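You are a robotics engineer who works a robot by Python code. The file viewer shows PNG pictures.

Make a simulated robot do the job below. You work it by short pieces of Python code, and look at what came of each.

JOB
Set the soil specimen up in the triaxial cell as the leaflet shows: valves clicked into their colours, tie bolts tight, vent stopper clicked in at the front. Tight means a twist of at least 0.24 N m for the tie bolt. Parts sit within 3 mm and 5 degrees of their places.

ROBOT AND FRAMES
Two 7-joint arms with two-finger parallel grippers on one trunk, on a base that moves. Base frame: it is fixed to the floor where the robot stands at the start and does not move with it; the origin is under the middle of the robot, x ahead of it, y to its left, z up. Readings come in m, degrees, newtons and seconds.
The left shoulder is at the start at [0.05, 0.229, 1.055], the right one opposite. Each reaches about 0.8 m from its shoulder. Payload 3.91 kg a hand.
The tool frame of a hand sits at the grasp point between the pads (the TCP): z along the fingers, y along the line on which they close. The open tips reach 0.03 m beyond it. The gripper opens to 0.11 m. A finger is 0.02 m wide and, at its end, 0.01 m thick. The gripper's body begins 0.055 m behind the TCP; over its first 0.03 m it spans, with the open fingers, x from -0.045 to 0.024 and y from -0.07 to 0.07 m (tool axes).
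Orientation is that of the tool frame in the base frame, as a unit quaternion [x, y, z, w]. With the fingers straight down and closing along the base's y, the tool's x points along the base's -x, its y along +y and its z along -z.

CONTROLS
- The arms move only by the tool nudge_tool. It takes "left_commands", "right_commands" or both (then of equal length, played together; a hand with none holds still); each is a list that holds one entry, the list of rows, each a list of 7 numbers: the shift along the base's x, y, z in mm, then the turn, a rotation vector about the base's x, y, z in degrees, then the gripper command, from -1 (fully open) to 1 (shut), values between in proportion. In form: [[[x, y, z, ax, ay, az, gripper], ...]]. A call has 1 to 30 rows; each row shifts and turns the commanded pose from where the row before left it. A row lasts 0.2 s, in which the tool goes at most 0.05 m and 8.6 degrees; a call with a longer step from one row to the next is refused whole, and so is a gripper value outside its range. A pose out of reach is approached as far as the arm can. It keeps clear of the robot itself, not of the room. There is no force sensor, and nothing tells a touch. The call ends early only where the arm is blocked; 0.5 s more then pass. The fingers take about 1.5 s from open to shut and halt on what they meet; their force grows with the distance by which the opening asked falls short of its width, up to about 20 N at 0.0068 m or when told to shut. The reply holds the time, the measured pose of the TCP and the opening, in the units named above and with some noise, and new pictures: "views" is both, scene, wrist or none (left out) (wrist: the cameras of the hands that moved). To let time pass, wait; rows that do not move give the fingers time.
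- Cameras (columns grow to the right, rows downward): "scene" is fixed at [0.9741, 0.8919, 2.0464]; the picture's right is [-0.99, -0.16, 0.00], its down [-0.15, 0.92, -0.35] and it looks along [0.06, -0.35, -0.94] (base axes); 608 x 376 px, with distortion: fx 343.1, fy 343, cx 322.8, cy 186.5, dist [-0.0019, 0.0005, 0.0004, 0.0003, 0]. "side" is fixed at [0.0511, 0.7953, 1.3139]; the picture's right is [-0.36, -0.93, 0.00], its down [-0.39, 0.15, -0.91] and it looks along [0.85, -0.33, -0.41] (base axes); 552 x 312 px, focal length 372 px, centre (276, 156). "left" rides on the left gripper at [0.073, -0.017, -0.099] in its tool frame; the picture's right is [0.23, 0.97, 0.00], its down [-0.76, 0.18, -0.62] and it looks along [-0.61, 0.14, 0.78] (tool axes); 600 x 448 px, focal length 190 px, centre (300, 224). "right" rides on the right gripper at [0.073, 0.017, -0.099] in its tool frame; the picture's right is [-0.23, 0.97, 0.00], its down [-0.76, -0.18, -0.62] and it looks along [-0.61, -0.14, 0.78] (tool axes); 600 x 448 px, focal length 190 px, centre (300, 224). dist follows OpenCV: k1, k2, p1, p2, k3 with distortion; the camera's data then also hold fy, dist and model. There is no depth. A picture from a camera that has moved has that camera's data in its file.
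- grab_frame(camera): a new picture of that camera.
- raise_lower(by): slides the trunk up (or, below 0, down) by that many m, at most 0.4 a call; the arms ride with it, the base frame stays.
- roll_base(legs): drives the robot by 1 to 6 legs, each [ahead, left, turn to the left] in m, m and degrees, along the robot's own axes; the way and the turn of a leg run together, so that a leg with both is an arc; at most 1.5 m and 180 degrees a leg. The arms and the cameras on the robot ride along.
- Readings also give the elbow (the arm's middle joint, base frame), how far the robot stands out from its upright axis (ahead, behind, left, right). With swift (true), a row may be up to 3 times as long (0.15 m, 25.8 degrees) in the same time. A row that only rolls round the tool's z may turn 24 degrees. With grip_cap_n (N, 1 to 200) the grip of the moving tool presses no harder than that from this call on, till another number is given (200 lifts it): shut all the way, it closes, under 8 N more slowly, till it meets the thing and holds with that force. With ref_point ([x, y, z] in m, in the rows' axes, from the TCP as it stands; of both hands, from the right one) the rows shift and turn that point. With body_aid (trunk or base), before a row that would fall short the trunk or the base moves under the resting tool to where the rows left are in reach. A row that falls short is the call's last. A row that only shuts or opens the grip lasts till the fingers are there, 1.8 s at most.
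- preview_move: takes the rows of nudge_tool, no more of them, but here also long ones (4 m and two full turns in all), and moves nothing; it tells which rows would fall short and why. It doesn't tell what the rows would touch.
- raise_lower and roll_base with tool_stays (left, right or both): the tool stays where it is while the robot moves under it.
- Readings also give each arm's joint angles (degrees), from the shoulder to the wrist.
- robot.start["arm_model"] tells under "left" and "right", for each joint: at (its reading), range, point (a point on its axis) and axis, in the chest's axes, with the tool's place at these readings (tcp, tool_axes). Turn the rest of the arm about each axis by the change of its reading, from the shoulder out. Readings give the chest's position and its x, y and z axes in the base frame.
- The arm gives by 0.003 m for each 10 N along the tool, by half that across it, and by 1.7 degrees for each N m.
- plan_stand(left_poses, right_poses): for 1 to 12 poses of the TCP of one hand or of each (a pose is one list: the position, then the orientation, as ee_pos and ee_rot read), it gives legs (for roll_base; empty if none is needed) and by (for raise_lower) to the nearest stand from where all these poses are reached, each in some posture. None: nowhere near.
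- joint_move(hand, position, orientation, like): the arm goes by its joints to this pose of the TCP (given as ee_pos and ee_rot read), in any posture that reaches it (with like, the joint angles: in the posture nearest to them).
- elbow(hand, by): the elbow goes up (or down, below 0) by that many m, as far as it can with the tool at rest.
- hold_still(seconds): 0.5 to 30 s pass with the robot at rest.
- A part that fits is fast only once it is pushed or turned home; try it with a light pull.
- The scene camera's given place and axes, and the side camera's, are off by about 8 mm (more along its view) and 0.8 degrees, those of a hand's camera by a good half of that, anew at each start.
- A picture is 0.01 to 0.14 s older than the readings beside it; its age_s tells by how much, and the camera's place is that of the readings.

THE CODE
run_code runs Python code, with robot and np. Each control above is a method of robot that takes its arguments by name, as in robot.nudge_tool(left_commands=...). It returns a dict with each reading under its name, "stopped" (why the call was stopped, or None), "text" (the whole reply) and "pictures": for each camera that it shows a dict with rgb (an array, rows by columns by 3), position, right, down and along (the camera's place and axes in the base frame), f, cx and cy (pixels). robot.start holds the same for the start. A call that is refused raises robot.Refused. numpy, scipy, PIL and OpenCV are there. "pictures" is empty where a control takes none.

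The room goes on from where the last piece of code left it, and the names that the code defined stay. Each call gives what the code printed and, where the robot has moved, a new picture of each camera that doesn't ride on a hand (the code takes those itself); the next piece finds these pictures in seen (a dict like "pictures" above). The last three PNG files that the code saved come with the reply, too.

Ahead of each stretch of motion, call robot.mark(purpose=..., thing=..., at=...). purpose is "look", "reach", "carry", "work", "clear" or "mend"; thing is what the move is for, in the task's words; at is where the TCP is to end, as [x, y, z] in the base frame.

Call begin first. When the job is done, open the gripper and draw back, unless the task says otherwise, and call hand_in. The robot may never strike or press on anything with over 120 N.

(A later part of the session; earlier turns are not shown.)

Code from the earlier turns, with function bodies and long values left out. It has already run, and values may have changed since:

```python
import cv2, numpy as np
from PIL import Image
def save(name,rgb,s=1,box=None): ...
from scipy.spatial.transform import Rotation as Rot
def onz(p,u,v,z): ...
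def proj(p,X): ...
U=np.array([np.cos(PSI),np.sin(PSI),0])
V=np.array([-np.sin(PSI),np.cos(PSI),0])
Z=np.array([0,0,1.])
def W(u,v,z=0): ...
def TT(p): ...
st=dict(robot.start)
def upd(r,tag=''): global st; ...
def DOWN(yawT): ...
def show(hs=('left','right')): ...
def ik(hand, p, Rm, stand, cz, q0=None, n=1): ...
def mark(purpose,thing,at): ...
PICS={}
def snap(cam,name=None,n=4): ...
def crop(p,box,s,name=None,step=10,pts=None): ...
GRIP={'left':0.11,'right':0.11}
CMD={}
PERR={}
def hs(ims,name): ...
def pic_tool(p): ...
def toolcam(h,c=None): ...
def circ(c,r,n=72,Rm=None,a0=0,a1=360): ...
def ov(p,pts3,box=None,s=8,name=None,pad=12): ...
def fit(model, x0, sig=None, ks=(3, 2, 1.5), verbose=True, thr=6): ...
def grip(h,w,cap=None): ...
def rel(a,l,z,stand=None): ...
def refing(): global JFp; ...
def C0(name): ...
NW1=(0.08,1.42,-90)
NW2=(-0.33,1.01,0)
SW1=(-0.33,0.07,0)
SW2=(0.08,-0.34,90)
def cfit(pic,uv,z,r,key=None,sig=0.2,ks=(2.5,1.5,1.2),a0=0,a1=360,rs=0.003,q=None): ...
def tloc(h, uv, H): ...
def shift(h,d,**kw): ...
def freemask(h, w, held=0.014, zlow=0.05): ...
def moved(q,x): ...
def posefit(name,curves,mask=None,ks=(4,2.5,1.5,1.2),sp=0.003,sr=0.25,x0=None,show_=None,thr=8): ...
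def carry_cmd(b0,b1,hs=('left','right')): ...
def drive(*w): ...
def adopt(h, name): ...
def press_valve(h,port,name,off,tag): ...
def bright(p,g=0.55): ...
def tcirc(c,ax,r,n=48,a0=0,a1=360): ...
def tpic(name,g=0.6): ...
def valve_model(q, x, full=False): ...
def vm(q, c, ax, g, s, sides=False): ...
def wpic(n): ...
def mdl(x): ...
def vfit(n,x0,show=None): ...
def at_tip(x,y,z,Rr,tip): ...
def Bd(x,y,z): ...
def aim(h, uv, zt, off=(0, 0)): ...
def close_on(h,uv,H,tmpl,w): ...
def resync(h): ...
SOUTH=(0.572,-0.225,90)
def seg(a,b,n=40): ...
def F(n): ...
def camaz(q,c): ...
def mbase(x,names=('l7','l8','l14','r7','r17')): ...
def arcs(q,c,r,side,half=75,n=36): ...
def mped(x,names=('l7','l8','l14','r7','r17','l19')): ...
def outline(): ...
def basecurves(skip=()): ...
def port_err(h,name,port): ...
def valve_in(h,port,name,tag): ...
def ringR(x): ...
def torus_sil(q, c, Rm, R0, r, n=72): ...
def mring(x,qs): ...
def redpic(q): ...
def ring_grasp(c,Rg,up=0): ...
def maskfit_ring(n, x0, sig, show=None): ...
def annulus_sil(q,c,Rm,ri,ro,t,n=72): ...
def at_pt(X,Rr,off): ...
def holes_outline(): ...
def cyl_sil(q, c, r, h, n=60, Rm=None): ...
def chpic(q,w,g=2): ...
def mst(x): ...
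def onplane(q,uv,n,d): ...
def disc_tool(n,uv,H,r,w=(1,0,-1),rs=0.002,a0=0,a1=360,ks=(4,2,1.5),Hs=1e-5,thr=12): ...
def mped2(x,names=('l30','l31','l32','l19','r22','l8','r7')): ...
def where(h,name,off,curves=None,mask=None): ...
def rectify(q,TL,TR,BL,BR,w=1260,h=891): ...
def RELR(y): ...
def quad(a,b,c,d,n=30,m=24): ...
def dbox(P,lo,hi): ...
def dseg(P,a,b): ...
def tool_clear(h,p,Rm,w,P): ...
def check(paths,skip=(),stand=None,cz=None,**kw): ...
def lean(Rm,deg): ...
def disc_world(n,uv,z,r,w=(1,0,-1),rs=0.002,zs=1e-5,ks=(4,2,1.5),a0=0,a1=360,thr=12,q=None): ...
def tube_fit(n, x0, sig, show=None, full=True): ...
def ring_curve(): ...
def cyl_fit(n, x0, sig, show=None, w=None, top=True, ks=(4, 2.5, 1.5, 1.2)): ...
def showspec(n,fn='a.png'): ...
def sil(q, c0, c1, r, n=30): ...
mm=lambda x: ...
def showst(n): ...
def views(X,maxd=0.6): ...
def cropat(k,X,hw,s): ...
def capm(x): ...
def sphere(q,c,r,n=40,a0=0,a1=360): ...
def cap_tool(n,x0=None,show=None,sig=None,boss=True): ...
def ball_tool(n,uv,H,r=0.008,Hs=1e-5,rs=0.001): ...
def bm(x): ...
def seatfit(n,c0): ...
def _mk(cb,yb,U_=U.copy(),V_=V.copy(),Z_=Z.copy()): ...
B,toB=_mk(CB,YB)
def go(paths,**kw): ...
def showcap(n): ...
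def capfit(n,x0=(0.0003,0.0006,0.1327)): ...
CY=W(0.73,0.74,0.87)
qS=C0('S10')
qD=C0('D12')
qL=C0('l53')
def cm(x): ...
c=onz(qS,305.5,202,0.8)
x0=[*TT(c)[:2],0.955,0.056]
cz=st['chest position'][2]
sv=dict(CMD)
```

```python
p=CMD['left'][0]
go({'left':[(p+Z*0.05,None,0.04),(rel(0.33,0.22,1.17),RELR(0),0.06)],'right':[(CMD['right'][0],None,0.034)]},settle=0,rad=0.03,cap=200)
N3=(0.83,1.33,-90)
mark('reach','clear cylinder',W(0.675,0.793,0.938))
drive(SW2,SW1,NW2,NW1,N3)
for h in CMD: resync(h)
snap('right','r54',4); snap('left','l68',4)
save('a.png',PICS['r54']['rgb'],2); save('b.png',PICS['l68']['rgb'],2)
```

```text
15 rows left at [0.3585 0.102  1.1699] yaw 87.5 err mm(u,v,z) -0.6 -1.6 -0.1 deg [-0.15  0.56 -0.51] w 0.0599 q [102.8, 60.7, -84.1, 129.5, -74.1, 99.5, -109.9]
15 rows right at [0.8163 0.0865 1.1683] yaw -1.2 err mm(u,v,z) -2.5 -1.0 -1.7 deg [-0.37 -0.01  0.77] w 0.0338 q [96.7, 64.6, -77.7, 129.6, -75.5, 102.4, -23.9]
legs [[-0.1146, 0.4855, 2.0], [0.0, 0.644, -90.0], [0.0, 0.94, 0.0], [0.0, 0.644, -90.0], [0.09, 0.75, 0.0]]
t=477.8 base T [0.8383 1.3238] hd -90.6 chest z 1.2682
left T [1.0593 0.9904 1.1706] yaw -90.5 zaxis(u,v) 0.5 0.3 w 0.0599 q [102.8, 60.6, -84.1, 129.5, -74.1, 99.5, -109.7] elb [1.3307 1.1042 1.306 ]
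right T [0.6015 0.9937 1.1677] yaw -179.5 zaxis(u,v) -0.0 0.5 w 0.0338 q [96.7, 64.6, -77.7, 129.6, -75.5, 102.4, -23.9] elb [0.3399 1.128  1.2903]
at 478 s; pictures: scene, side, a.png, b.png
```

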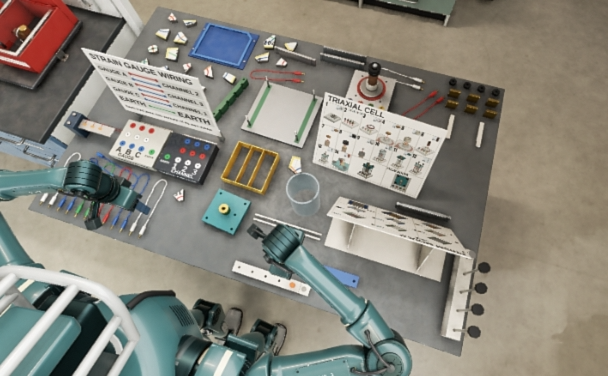

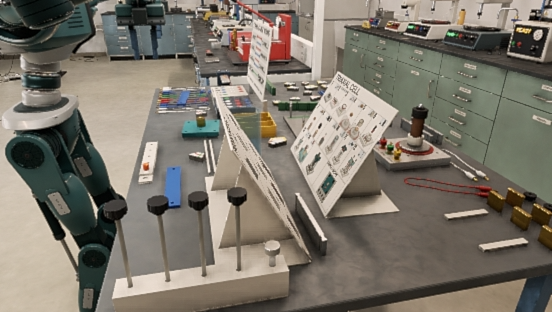

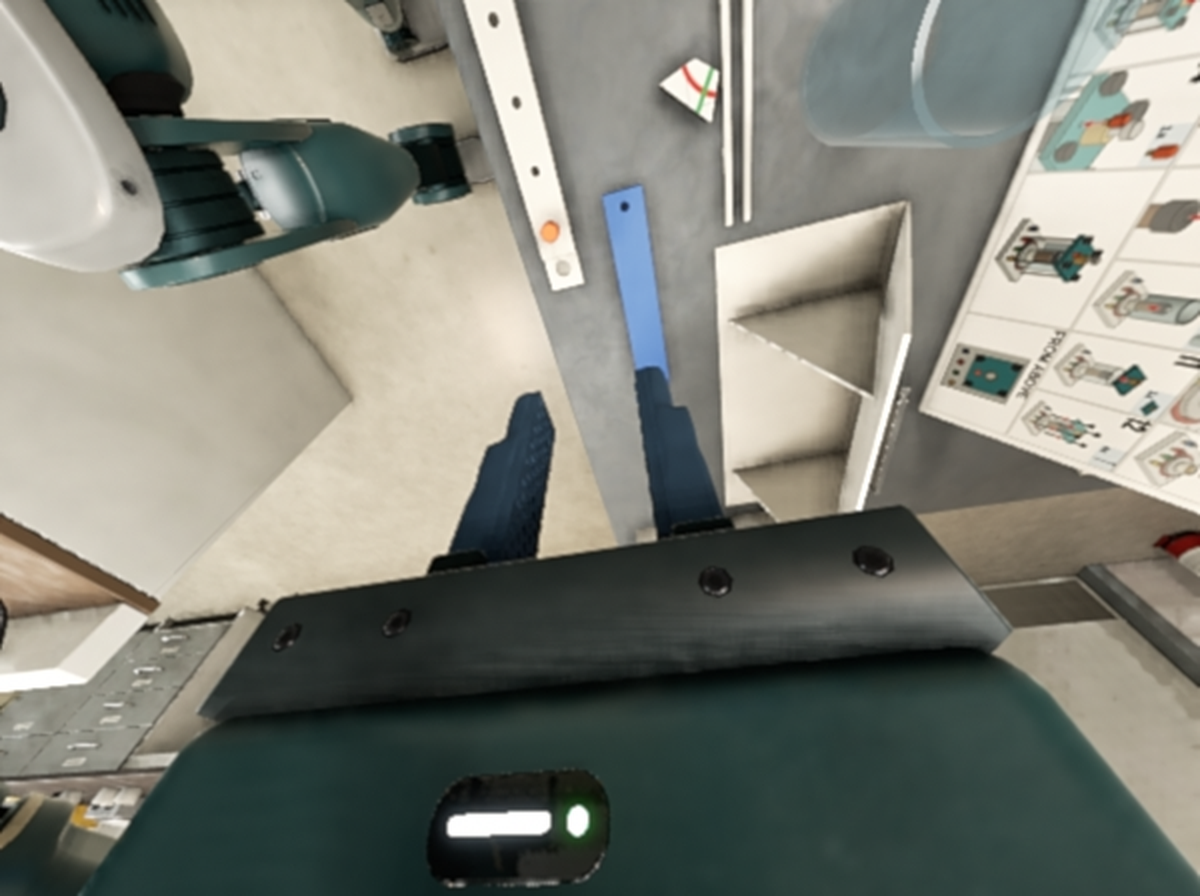

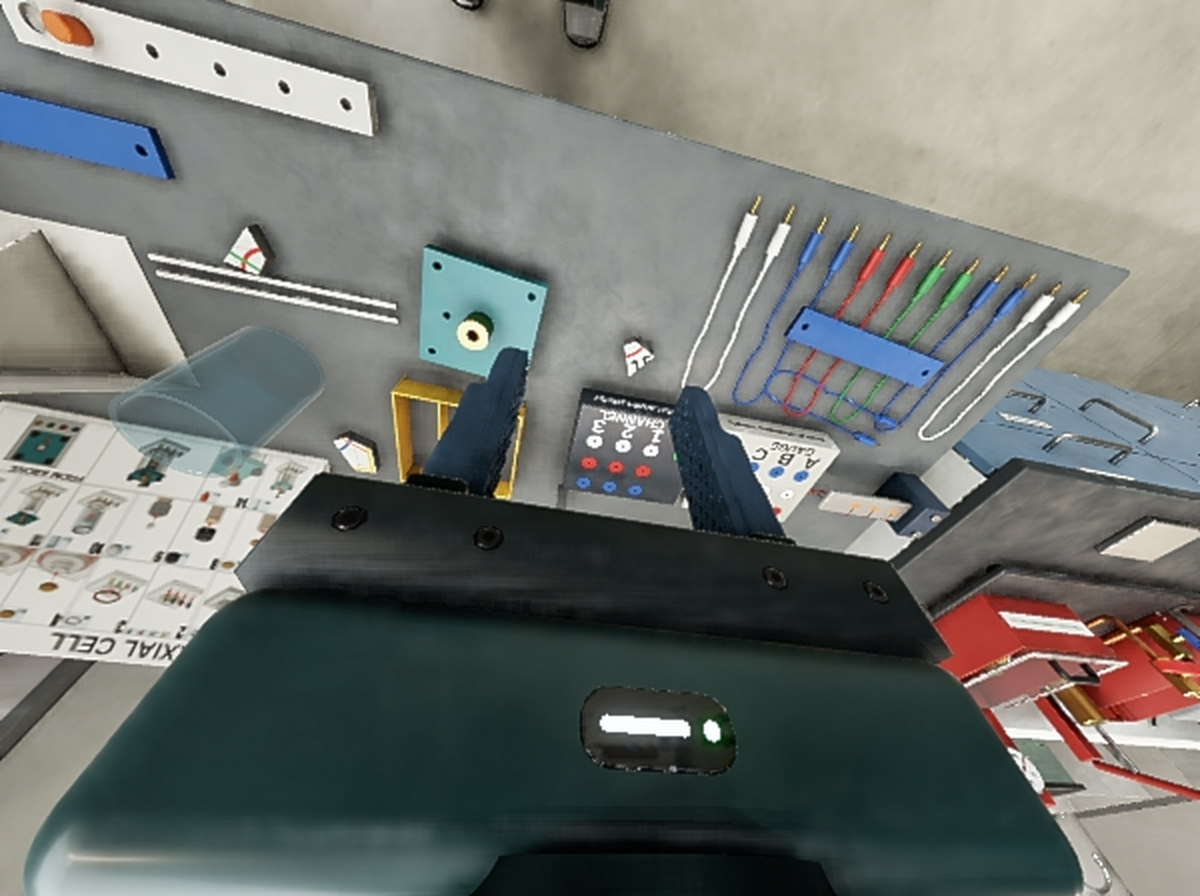

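```python
pathR={'right':[(W(0.675,0.80,1.07),DOWN(180),0.034),(W(0.675,0.793,1.012),DOWN(180),0.034)]}
pathL={'left':[(W(0.945,0.872,0.98),DOWN(-95.7),0.06),(W(0.9414,0.8675,0.91),DOWN(-95.7),0.06)]}
check(pathR);check(pathL)
go({**pathR,**pathL},v=0.038)
snap('right','r55',5); snap('left','l69',5)
save('a.png',PICS['r55']['rgb'],2); save('b.png',PICS['l69']['rgb'],2)
```

```text
right ik err 0 end q [ 82.  31. -89.  80. -96.  85. -41.] elbow [0.463 1.005 1.229] []
left ik err 0 end q [  75.   29. -100.   91. -104.   73. -119.] elbow [1.196 0.999 1.192] []
10 rows right at [0.6749 0.7937 1.0113] yaw -179.1 err mm(u,v,z) -0.1 0.7 -0.7 deg [0.27 0.08 0.89] w 0.0338 q [81.7, 31.9, -89.0, 80.6, -96.2, 85.7, -42.5]
10 rows left at [0.9391 0.8665 0.9092] yaw -95.8 err mm(u,v,z) -2.3 -1.0 -0.8 deg [ 0.17 -0.51 -0.06] w 0.0599 q [75.2, 27.2, -100.5, 90.5, -104.0, 73.8, -118.7]
at 480 s; pictures: scene, side, a.png, b.png
```

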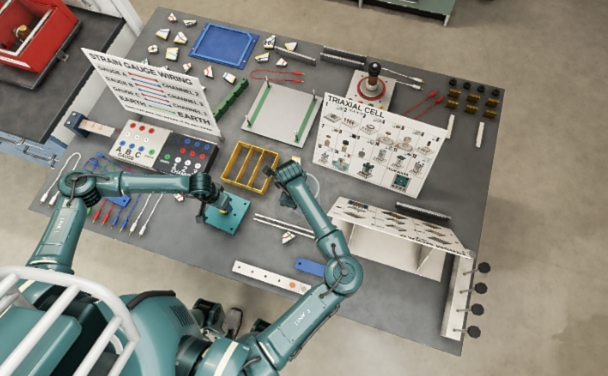

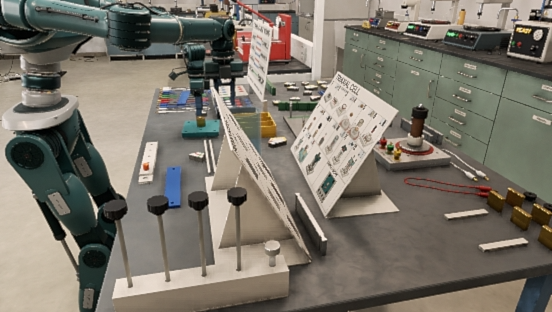

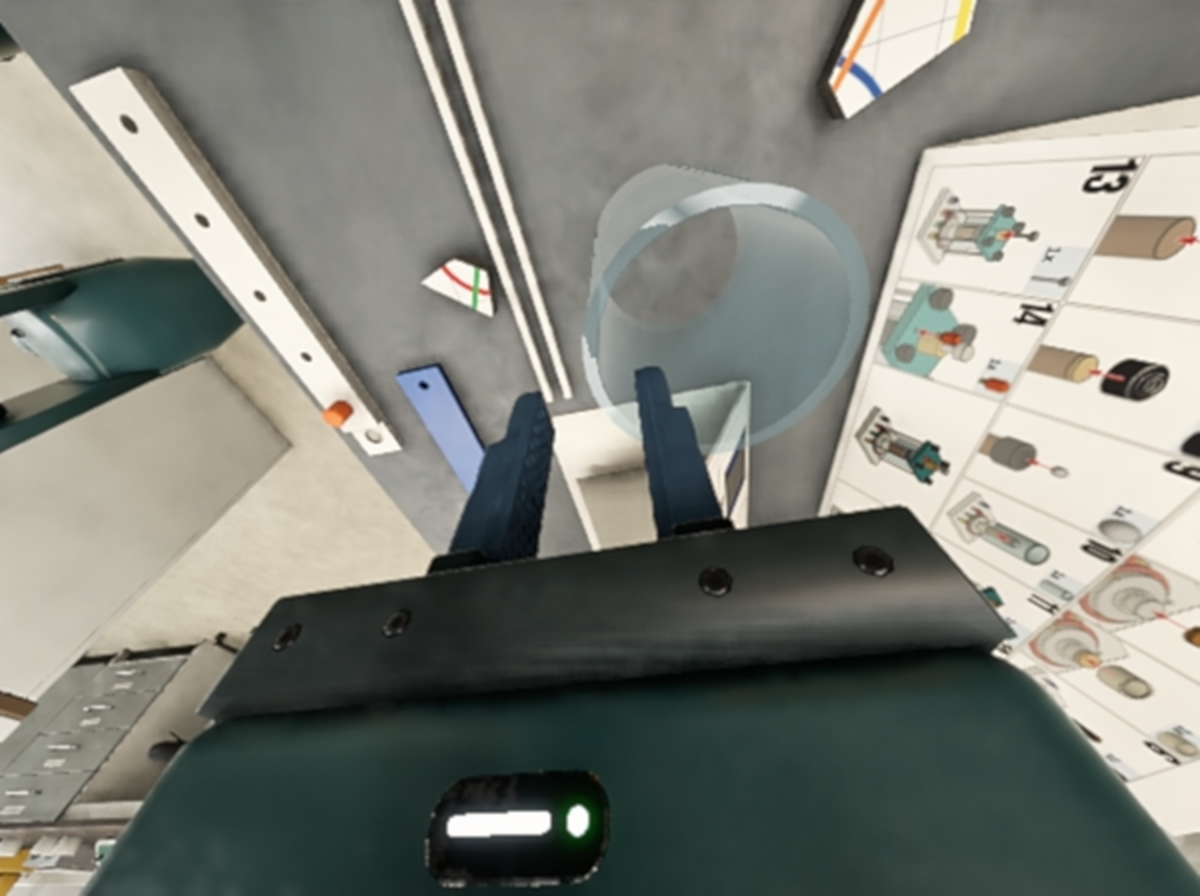

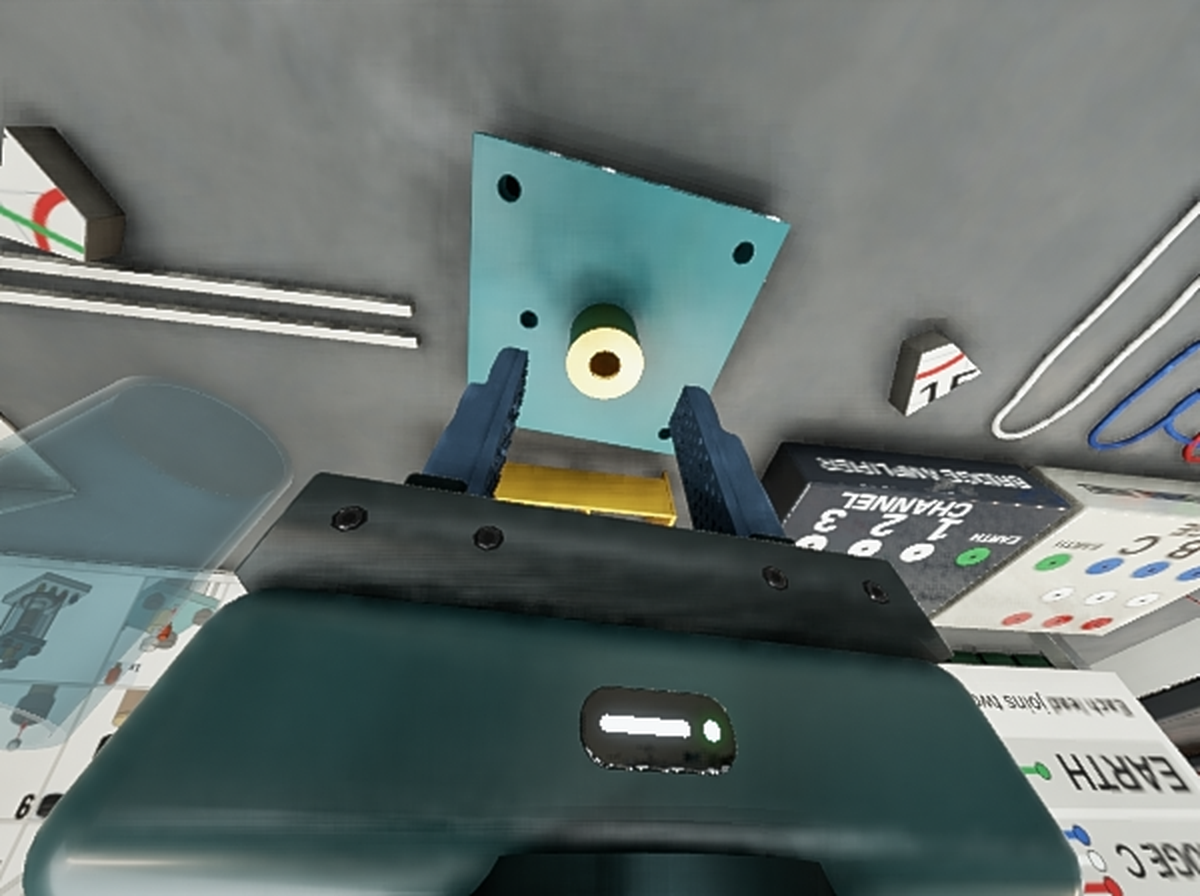

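```python
q=C0('r55'); c=W(0.675,0.740,0.8); az=camaz(q,c)
def cm(x):
    c=W(x[0],x[1],0.8); t=W(x[0],x[1],x[2])
    return [(q,circ(t,x[3],120)),(q,circ(t,x[4],120)),(q,circ(c,x[3],40,a0=az-60,a1=az+60)),(q,circ(c,x[4],60,a0=az+100,a1=az+260))]
xcy=fit(cm,[0.675,0.740,0.958,0.056,0.050],[.005,.005,.01,.003,.003],ks=(4,3,2,1.5),thr=3); print((xcy*1e3).round(2))
i1=ov(q,[P for _,P in cm(xcy)],None,5)
qL=C0('l69')
def plate_curves(c,yaw,p):
    # c: centre of the top face; yaw: direction of the vent (bench frame, rad); p: half side, hole r, vent distance, vent r, boss r, boss h, bore r
    f=np.cos(yaw)*U+np.sin(yaw)*V; s=np.cross(f,Z); hs_=p[0]; out=[]
    for a,b in((f,s),(-f,s),(s,f),(-s,f)): out.append(seg(c+a*hs_-b*(hs_-.004),c+a*hs_+b*(hs_-.004),50))
    out+=[circ(c+f*i*0.052+s*j*0.052,p[1],24) for i in(-1,1) for j in(-1,1)]
    out+=[circ(c+f*p[2],p[3],24),circ(c+Z*p[5],p[4],48),circ(c+Z*p[5],p[6],30)]
    return out
def masked(q,Ps,m):
    out=[]
    for P in Ps:
        uv=np.clip(proj(q,P).astype(int),0,[599,447]); ok=m[uv[:,1],uv[:,0]]>0
        out.append(ok)
    return out
mk=freemask('left',0.06,0)
x0=np.array([0.9414,0.8675,0.824,np.radians(174.3),0.068,0.0048,0.037,0.004,0.016,0.034,0.006])
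oks=masked(qL,plate_curves(W(*x0[:3]),x0[3],x0[4:]),mk)
pm=lambda x:[(qL,P[o]) for P,o in zip(plate_curves(W(*x[:3]),x[3],x[4:]),oks) if o.sum()>5]
xpl=fit(pm,x0,[.005,.005,.005,.03,.003,.001,.003,.001,.002,.004,.002],ks=(4,3,2,1.5,1.2),thr=6); print((xpl*1e3).round(2),np.degrees(xpl[3]))
i2=ov(qL,[P for _,P in pm(xpl)],None,5)
hs([i1,i2],'a.png')
im=crop(PICS['r55'],(410,60,600,300),5); Image.fromarray(np.rot90(im,1)).save('b.png')
```

```text
fit n [110, 107, 35, 51] rms 0.95 sd [0.08 0.05 0.15 0.06 0.05]
[674.61 741.23 958.8   55.79  49.58]
fit n [36, 30, 43, 35, 24, 24, 24, 48, 28] rms 0.61 sd [0.04 0.06 0.17 0.71 0.06 0.04 0.11 0.07 0.05 0.16 0.07]
[ 940.56  865.87  824.26 3042.9    66.85    4.63   38.09    4.38   17.19   32.49    6.83] 174.34555184412392
at 480 s; pictures: a.png, b.png
```

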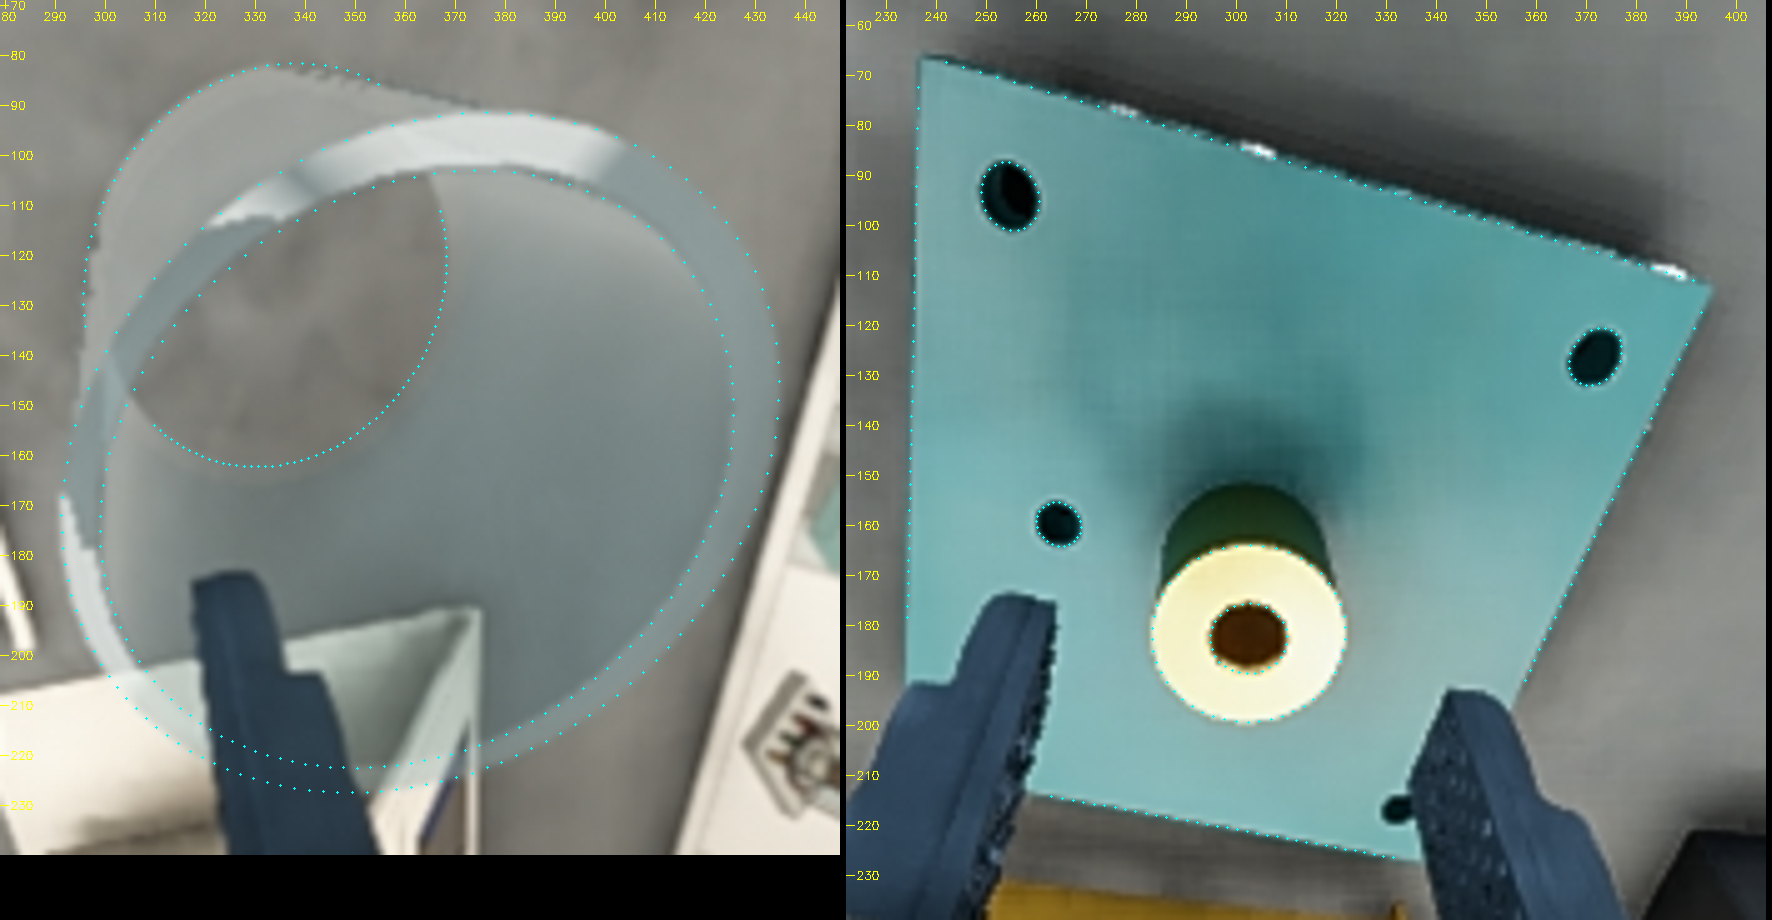

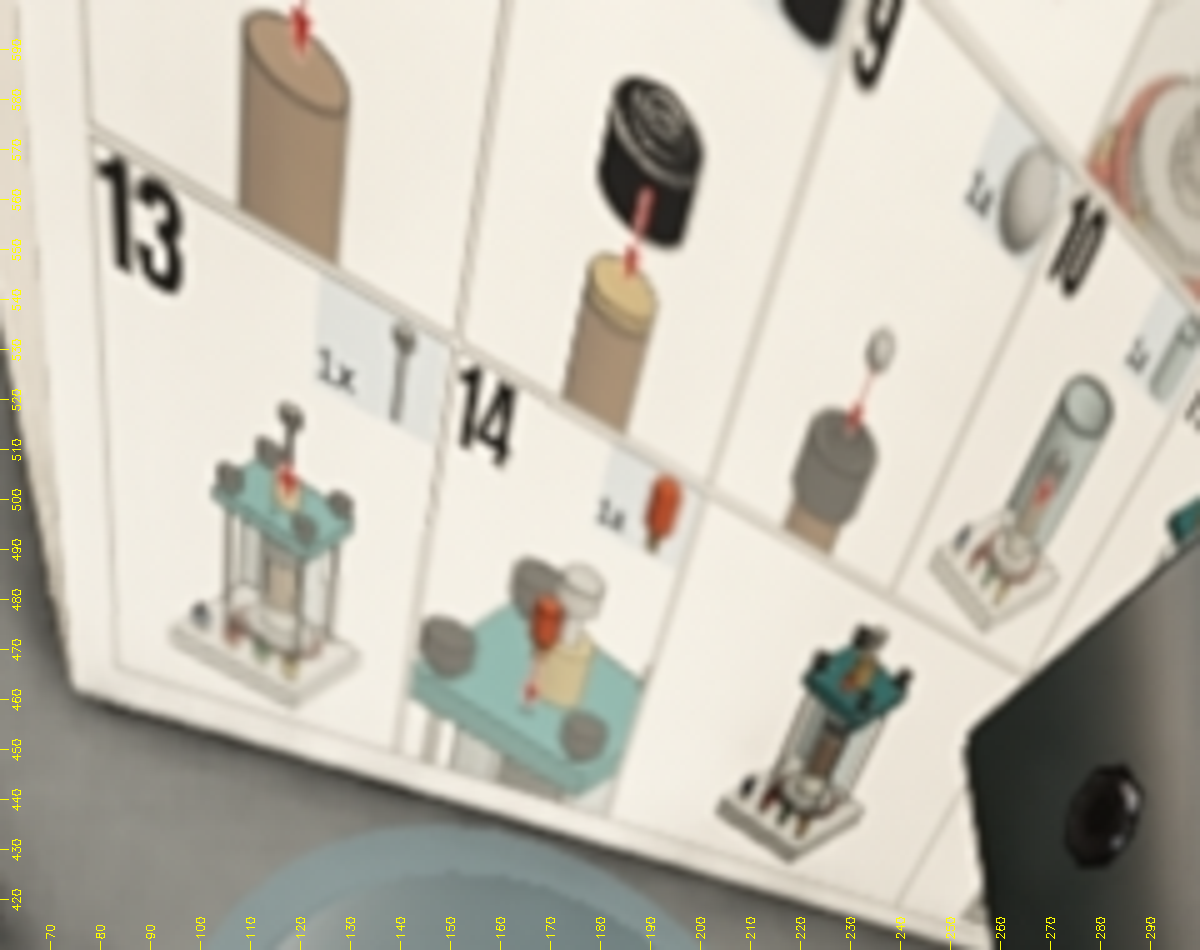

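```python
pr,_=pic_tool(PICS['r55']); pl,_=pic_tool(PICS['l69'])
dR=W(xcy[0],xcy[1]+0.0527,0.937)-pr; dL=W(xpl[0],xpl[1],0.859)-pl; print(dR*1e3,dL*1e3)
cR=CMD['right'][0]; cL=CMD['left'][0]
go({'right':[(cR+dR*[1,1,0.2],DOWN(179.3)),(cR+dR,)],'left':[(cL+dL*[1,1,0.3],),(cL+dL,None,0.052)]},v=0.02)
snap('right','r56',5); snap('left','l70',5)
def tube_tool(n,x0,sig,w,ks=(3,2,1.5,1.2),show=False,bottom=True):
    # x: top centre (tool), lean about tool x, y, ro, ri, height
    h=PICS[n]['cam']; q=toolcam(h); q['rgb']=PICS[n]['rgb']; mk=freemask(h,w,0)
    def curves(x):
        c=np.array(x[:3]); ax=Rot.from_rotvec([x[3],x[4],0]).apply([0,0,1.]); b=c+ax*x[7]
        return [tcirc(c,ax,x[5],140),tcirc(c,ax,x[6],140)]+([tcirc(b,ax,x[5],40,-25-60,-25+60),tcirc(b,ax,x[6],60,155-90,155+90)] if bottom else [])
    oks=masked(q,curves(x0),mk); mm=lambda x:[(q,P[o]) for P,o in zip(curves(x),oks) if o.sum()>5]
    x=fit(mm,x0,sig,ks=ks,thr=3); ax=Rot.from_rotvec([x[3],x[4],0]).apply([0,0,1.])
    print(n,'top',(x[:3]*1e3).round(2),'lean',np.degrees(x[3:5]).round(2),'ro,ri,h',(x[5:]*1e3).round(2),'bottom',((x[:3]+ax*x[7])*1e3).round(2))
    return (x,ov(q,[P for _,P in mm(x)],None,4)) if show else x
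xtu,i1=tube_tool('r56',[0,0.0527,-0.022,0,0,0.0558,0.0496,0.1588],[.004,.004,.004,.01,.01,.0005,.0005,.002],0.034,show=True)
def plate_tool(n,x0,sig,w,ks=(3,2,1.5,1.2),show=False,held=0):
    # x: top face centre (tool), rotvec x, y, z; at zero the vent lies along -y
    h=PICS[n]['cam']; q=toolcam(h); q['rgb']=PICS[n]['rgb']; mk=freemask(h,w,0); p=xpl[4:]
    def curves(x):
        c=np.array(x[:3]); Rm=Rot.from_rotvec(x[3:6]); f=Rm.apply([0,-1,0]); s=Rm.apply([1,0,0]); n_=Rm.apply([0,0,1]); hs_=p[0]; out=[]
        for a,b in((f,s),(-f,s),(s,f),(-s,f)): out.append(seg(c+a*hs_-b*(hs_-.004),c+a*hs_+b*(hs_-.004),50))
        out+=[tcirc(c+f*i*0.052+s*j*0.052,n_,p[1],24) for i in(-1,1) for j in(-1,1)]
        return out+[tcirc(c+f*p[2],n_,p[3],24),tcirc(c-n_*p[5],n_,p[4],48),tcirc(c-n_*p[5],n_,p[6],30)]
    oks=masked(q,curves(x0),mk); mm=lambda x:[(q,P[o]) for P,o in zip(curves(x),oks) if o.sum()>5]
    x=fit(mm,x0,sig,ks=ks,thr=6); print(n,'plate top',(x[:3]*1e3).round(2),'turn',np.degrees(x[3:6]).round(2))
    return (x,ov(q,[P for _,P in mm(x)],None,4)) if show else x
xpt,i2=plate_tool('l70',[0,0,0.035,0,0,0],[.004,.004,.004,.02,.02,.03],0.052,show=True)
hs([i1,i2],'a.png')
```

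```text
[ -0.2479   0.2229 -74.277 ] [  1.3893  -0.8431 -50.1725]
6 rows right at [0.6744 0.7928 0.9378] yaw -179.5 err mm(u,v,z) -0.4 -0.4 0.1 deg [0.27 0.15 1.23] w 0.0338 q [74.8, 29.7, -91.6, 75.6, -100.5, 78.2, -43.6]
6 rows left at [0.9425 0.8684 0.8593] yaw -95.7 err mm(u,v,z) -0.4 1.6 -0.6 deg [ 0.19 -0.64  0.02] w 0.0527 q [70.4, 25.2, -102.6, 85.0, -107.1, 68.9, -120.3]
fit n [80, 72, 39, 42] rms 0.80 sd [0.43 0.19 0.42 0.54 0.48 0.32 0.29 0.96]
r56 top [ -0.27  52.03 -22.55] lean [-0.23  0.03] ro,ri,h [ 55.23  50.06 159.76] bottom [ -0.19  52.69 137.21]
fit n [35, 27, 49, 31, 24, 24, 46, 27] rms 0.60 sd [0.03 0.03 0.05 1.11 0.97 0.59]
l70 plate top [-2.54 -0.76 34.63] turn [ 0.45 -0.25 -0.1 ]
at 482 s; pictures: scene, side
```

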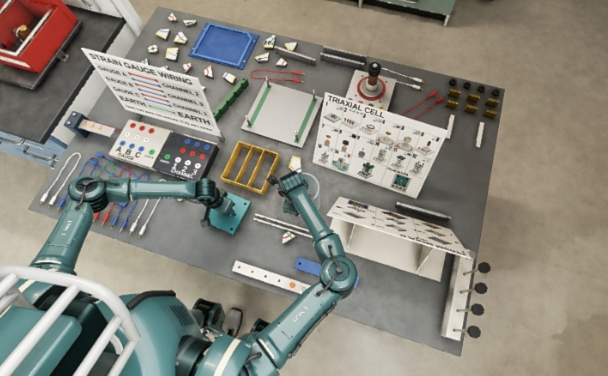

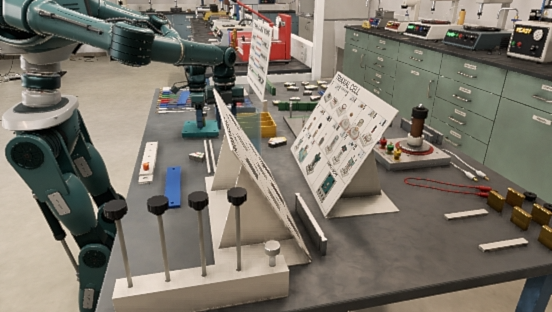

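```python
r=upd(robot.nudge_tool(views='none',left_commands=[[[0,0,0,0,0,0,1]]],right_commands=[[[0,0,0,0,0,0,1]]],grip_cap_n=200),'grip'); GRIP['left']=0;GRIP['right']=0; show()
mark('carry','clear cylinder',B(0,-53,140))
go({'left':[(CMD['left'][0]+Z*0.035,)],'right':[(CMD['right'][0]+Z*0.035,)]},v=0.012)
snap('right','r57',5); snap('left','l71',5); snap('side','D13',5)
xtu,i1=tube_tool('r57',xtu,[.004,.004,.004,.02,.02,.0003,.0003,.001],0.005,show=True)
xpt,i2=plate_tool('l71',xpt,[.004,.004,.004,.02,.02,.03],0.033,show=True)
print(i1.shape,i2.shape); Image.fromarray(i1).save('a.png'); Image.fromarray(i2).save('b.png'); crop(PICS['D13'],(150,70,290,170),8,'c.png');
```

```text
t=482.5 base T [0.8384 1.3238] hd -90.6 chest z 1.2666
left T [0.9417 0.8694 0.8607] yaw -95.8 zaxis(u,v) 0.1 0.2 w 0.0341 q [70.3, 25.4, -102.4, 85.1, -107.0, 68.6, -120.5] elb [1.182  1.0005 1.1664]
right T [0.6751 0.7917 0.9374] yaw -179.7 zaxis(u,v) 0.0 0.0 w 0.0062 q [74.8, 29.8, -91.6, 75.8, -100.7, 78.1, -43.4] elb [0.4729 1.0066 1.193 ]
5 rows left at [0.9425 0.8662 0.8959] yaw -95.7 err mm(u,v,z) -0.4 -0.7 1.1 deg [ 0.27 -0.49 -0.01] w 0.0341 q [73.8, 27.1, -101.0, 89.2, -104.9, 72.4, -119.4]
5 rows right at [0.6754 0.7926 0.9717] yaw -179.5 err mm(u,v,z) 0.7 -0.6 -1.0 deg [0.76 0.04 1.18] w 0.0062 q [78.0, 30.9, -90.2, 78.5, -98.5, 82.2, -42.7]
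fit n [61, 52, 38, 54] rms 0.75 sd [0.25 0.12 0.25 0.55 0.5  0.19 0.17 0.56]
r57 top [  0.39  52.13 -22.38] lean [ 0.01 -0.01] ro,ri,h [ 55.3   50.15 159.18] bottom [  0.37  52.09 136.8 ]
fit n [47, 30, 47, 12, 24, 24, 10, 24, 30] rms 0.75 sd [0.03 0.04 0.06 1.42 1.38 0.65]
l71 plate top [-2.6   0.17 35.37] turn [ 0.05 -0.32 -0.05]
(816, 1056, 3) (836, 924, 3)
at 484 s; pictures: scene, side, a.png, b.png, c.png
```

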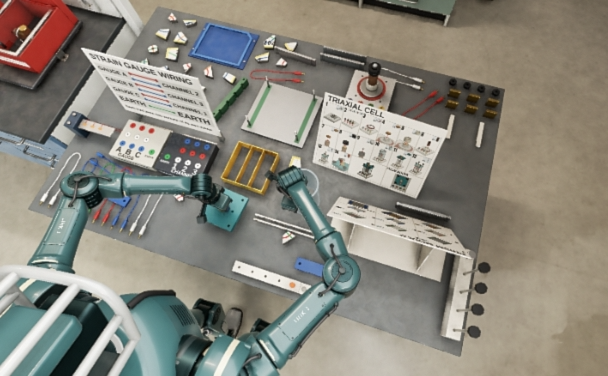

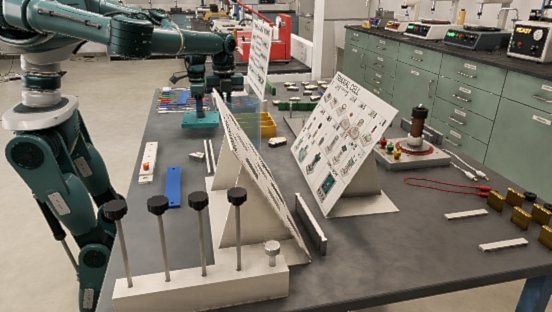

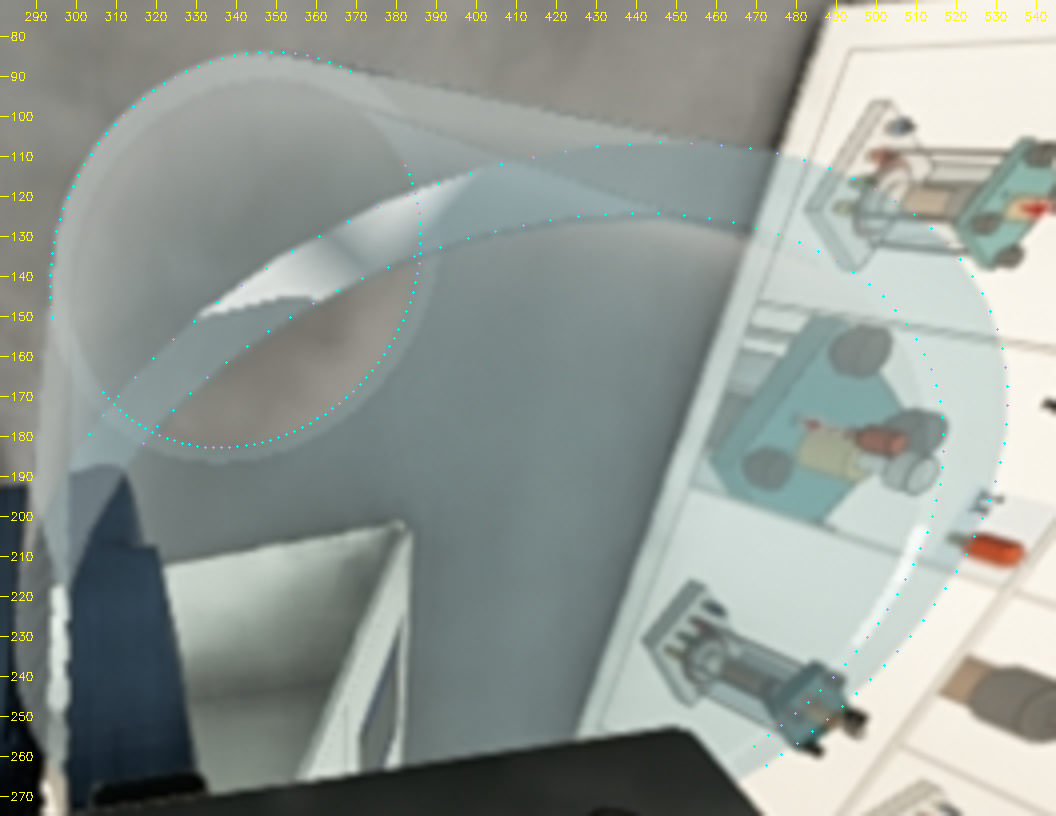

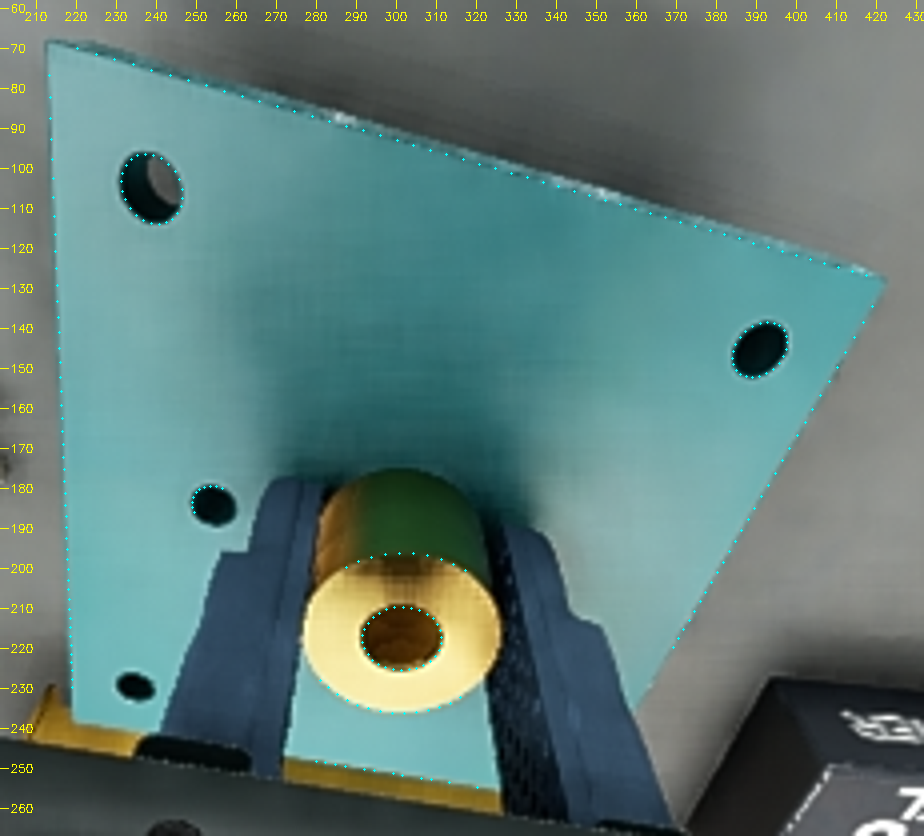

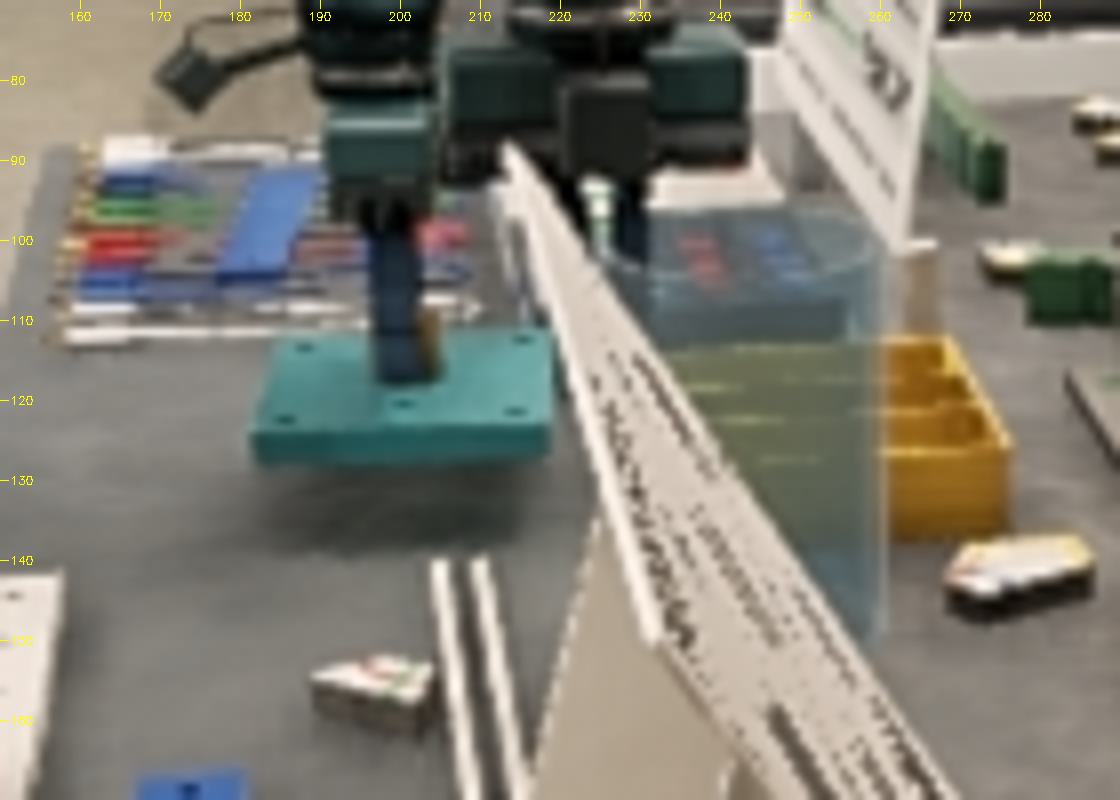

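```python
pR=CMD['right'][0]; pL=CMD['left'][0]
pathR={'right':[(pR+Z*0.15,DOWN(179.3)),(W(0.665,0.92,1.215),DOWN(179.3)),(rel(0.30,-0.24,1.23),RELR(-90))]}
pathL={'left':[(pL+Z*0.07,DOWN(-90)),(rel(0.33,0.23,1.17),RELR(90))]}
check(pathR);check(pathL)
go({**pathR,**pathL},v=0.03,wv=6,settle=0)
snap('side','D14',4); crop(PICS['D14'],(60,0,260,100),6,'c.png')
drive(NW1,NW2,SW1,SW2,SOUTH)
for h in CMD: resync(h)
snap('left','l72',5); snap('right','r58',5)
xtu,i1=tube_tool('r58',xtu,[.004,.004,.004,.02,.02,.0003,.0003,.001],0.005,show=True)
xpt,i2=plate_tool('l72',xpt,[.004,.004,.004,.02,.02,.03],0.033,show=True)
Image.fromarray(i1).save('a.png'); save('b.png',PICS['l72']['rgb'],2)
```

```text
right ik err 0 end q [101.  64. -67. 130. -64. 111. -18.] elbow [0.338 1.129 1.304] []
left ik err 0 end q [103.  63. -84. 130. -74. 100. -22.] elbow [1.333 1.116 1.305] []
19 rows right at [0.5956 1.0272 1.2309] yaw -179.5 err mm(u,v,z) 0.3 0.9 0.9 deg [0.59 0.1  1.05] w 0.0062 q [108.2, 65.5, -75.0, 130.1, -62.2, 108.6, -20.6]
19 rows left at [1.0625 0.992  1.17  ] yaw -0.6 err mm(u,v,z) -2.4 0.6 -0.0 deg [ 0.6   0.56 -0.02] w 0.0341 q [101.9, 62.1, -82.8, 129.6, -73.4, 99.6, -21.0]
legs [[-0.0922, -0.7589, 0.6], [-0.0, -0.644, 90.0], [0.0, -0.94, 0.0], [0.0, -0.644, 90.0], [0.115, -0.492, 0.0]]
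t=520.5 base T [ 0.5823 -0.2359] hd 89.3 chest z 1.2667
left T [0.3621 0.0952 1.1703] yaw 179.0 zaxis(u,v) 0.0 -0.6 w 0.0336 q [102.0, 61.8, -82.9, 129.8, -73.7, 99.9, -20.5] elb [ 0.0925 -0.0232  1.3047]
right T [0.83   0.0584 1.2311] yaw 0.3 zaxis(u,v) 0.1 -0.4 w 0.0062 q [108.2, 65.6, -75.0, 130.2, -62.3, 108.5, -20.6] elb [ 1.0902 -0.0571  1.3183]
fit n [54, 37, 35, 55] rms 0.79 sd [0.25 0.13 0.25 0.57 0.51 0.19 0.17 0.56]
r58 top [  0.41  52.09 -22.59] lean [0.08 0.02] ro,ri,h [ 55.32  50.11 159.23] bottom [  0.45  51.88 136.64]
fit n [8, 4, 34, 7, 2, 8, 1, 2, 14] rms 1.02 sd [0.04 0.08 0.14 3.06 2.62 0.88]
l72 plate top [-1.43  0.05 34.9 ] turn [2.1  2.87 1.38]
at 520 s; pictures: scene, side, c.png, a.png, b.png
```

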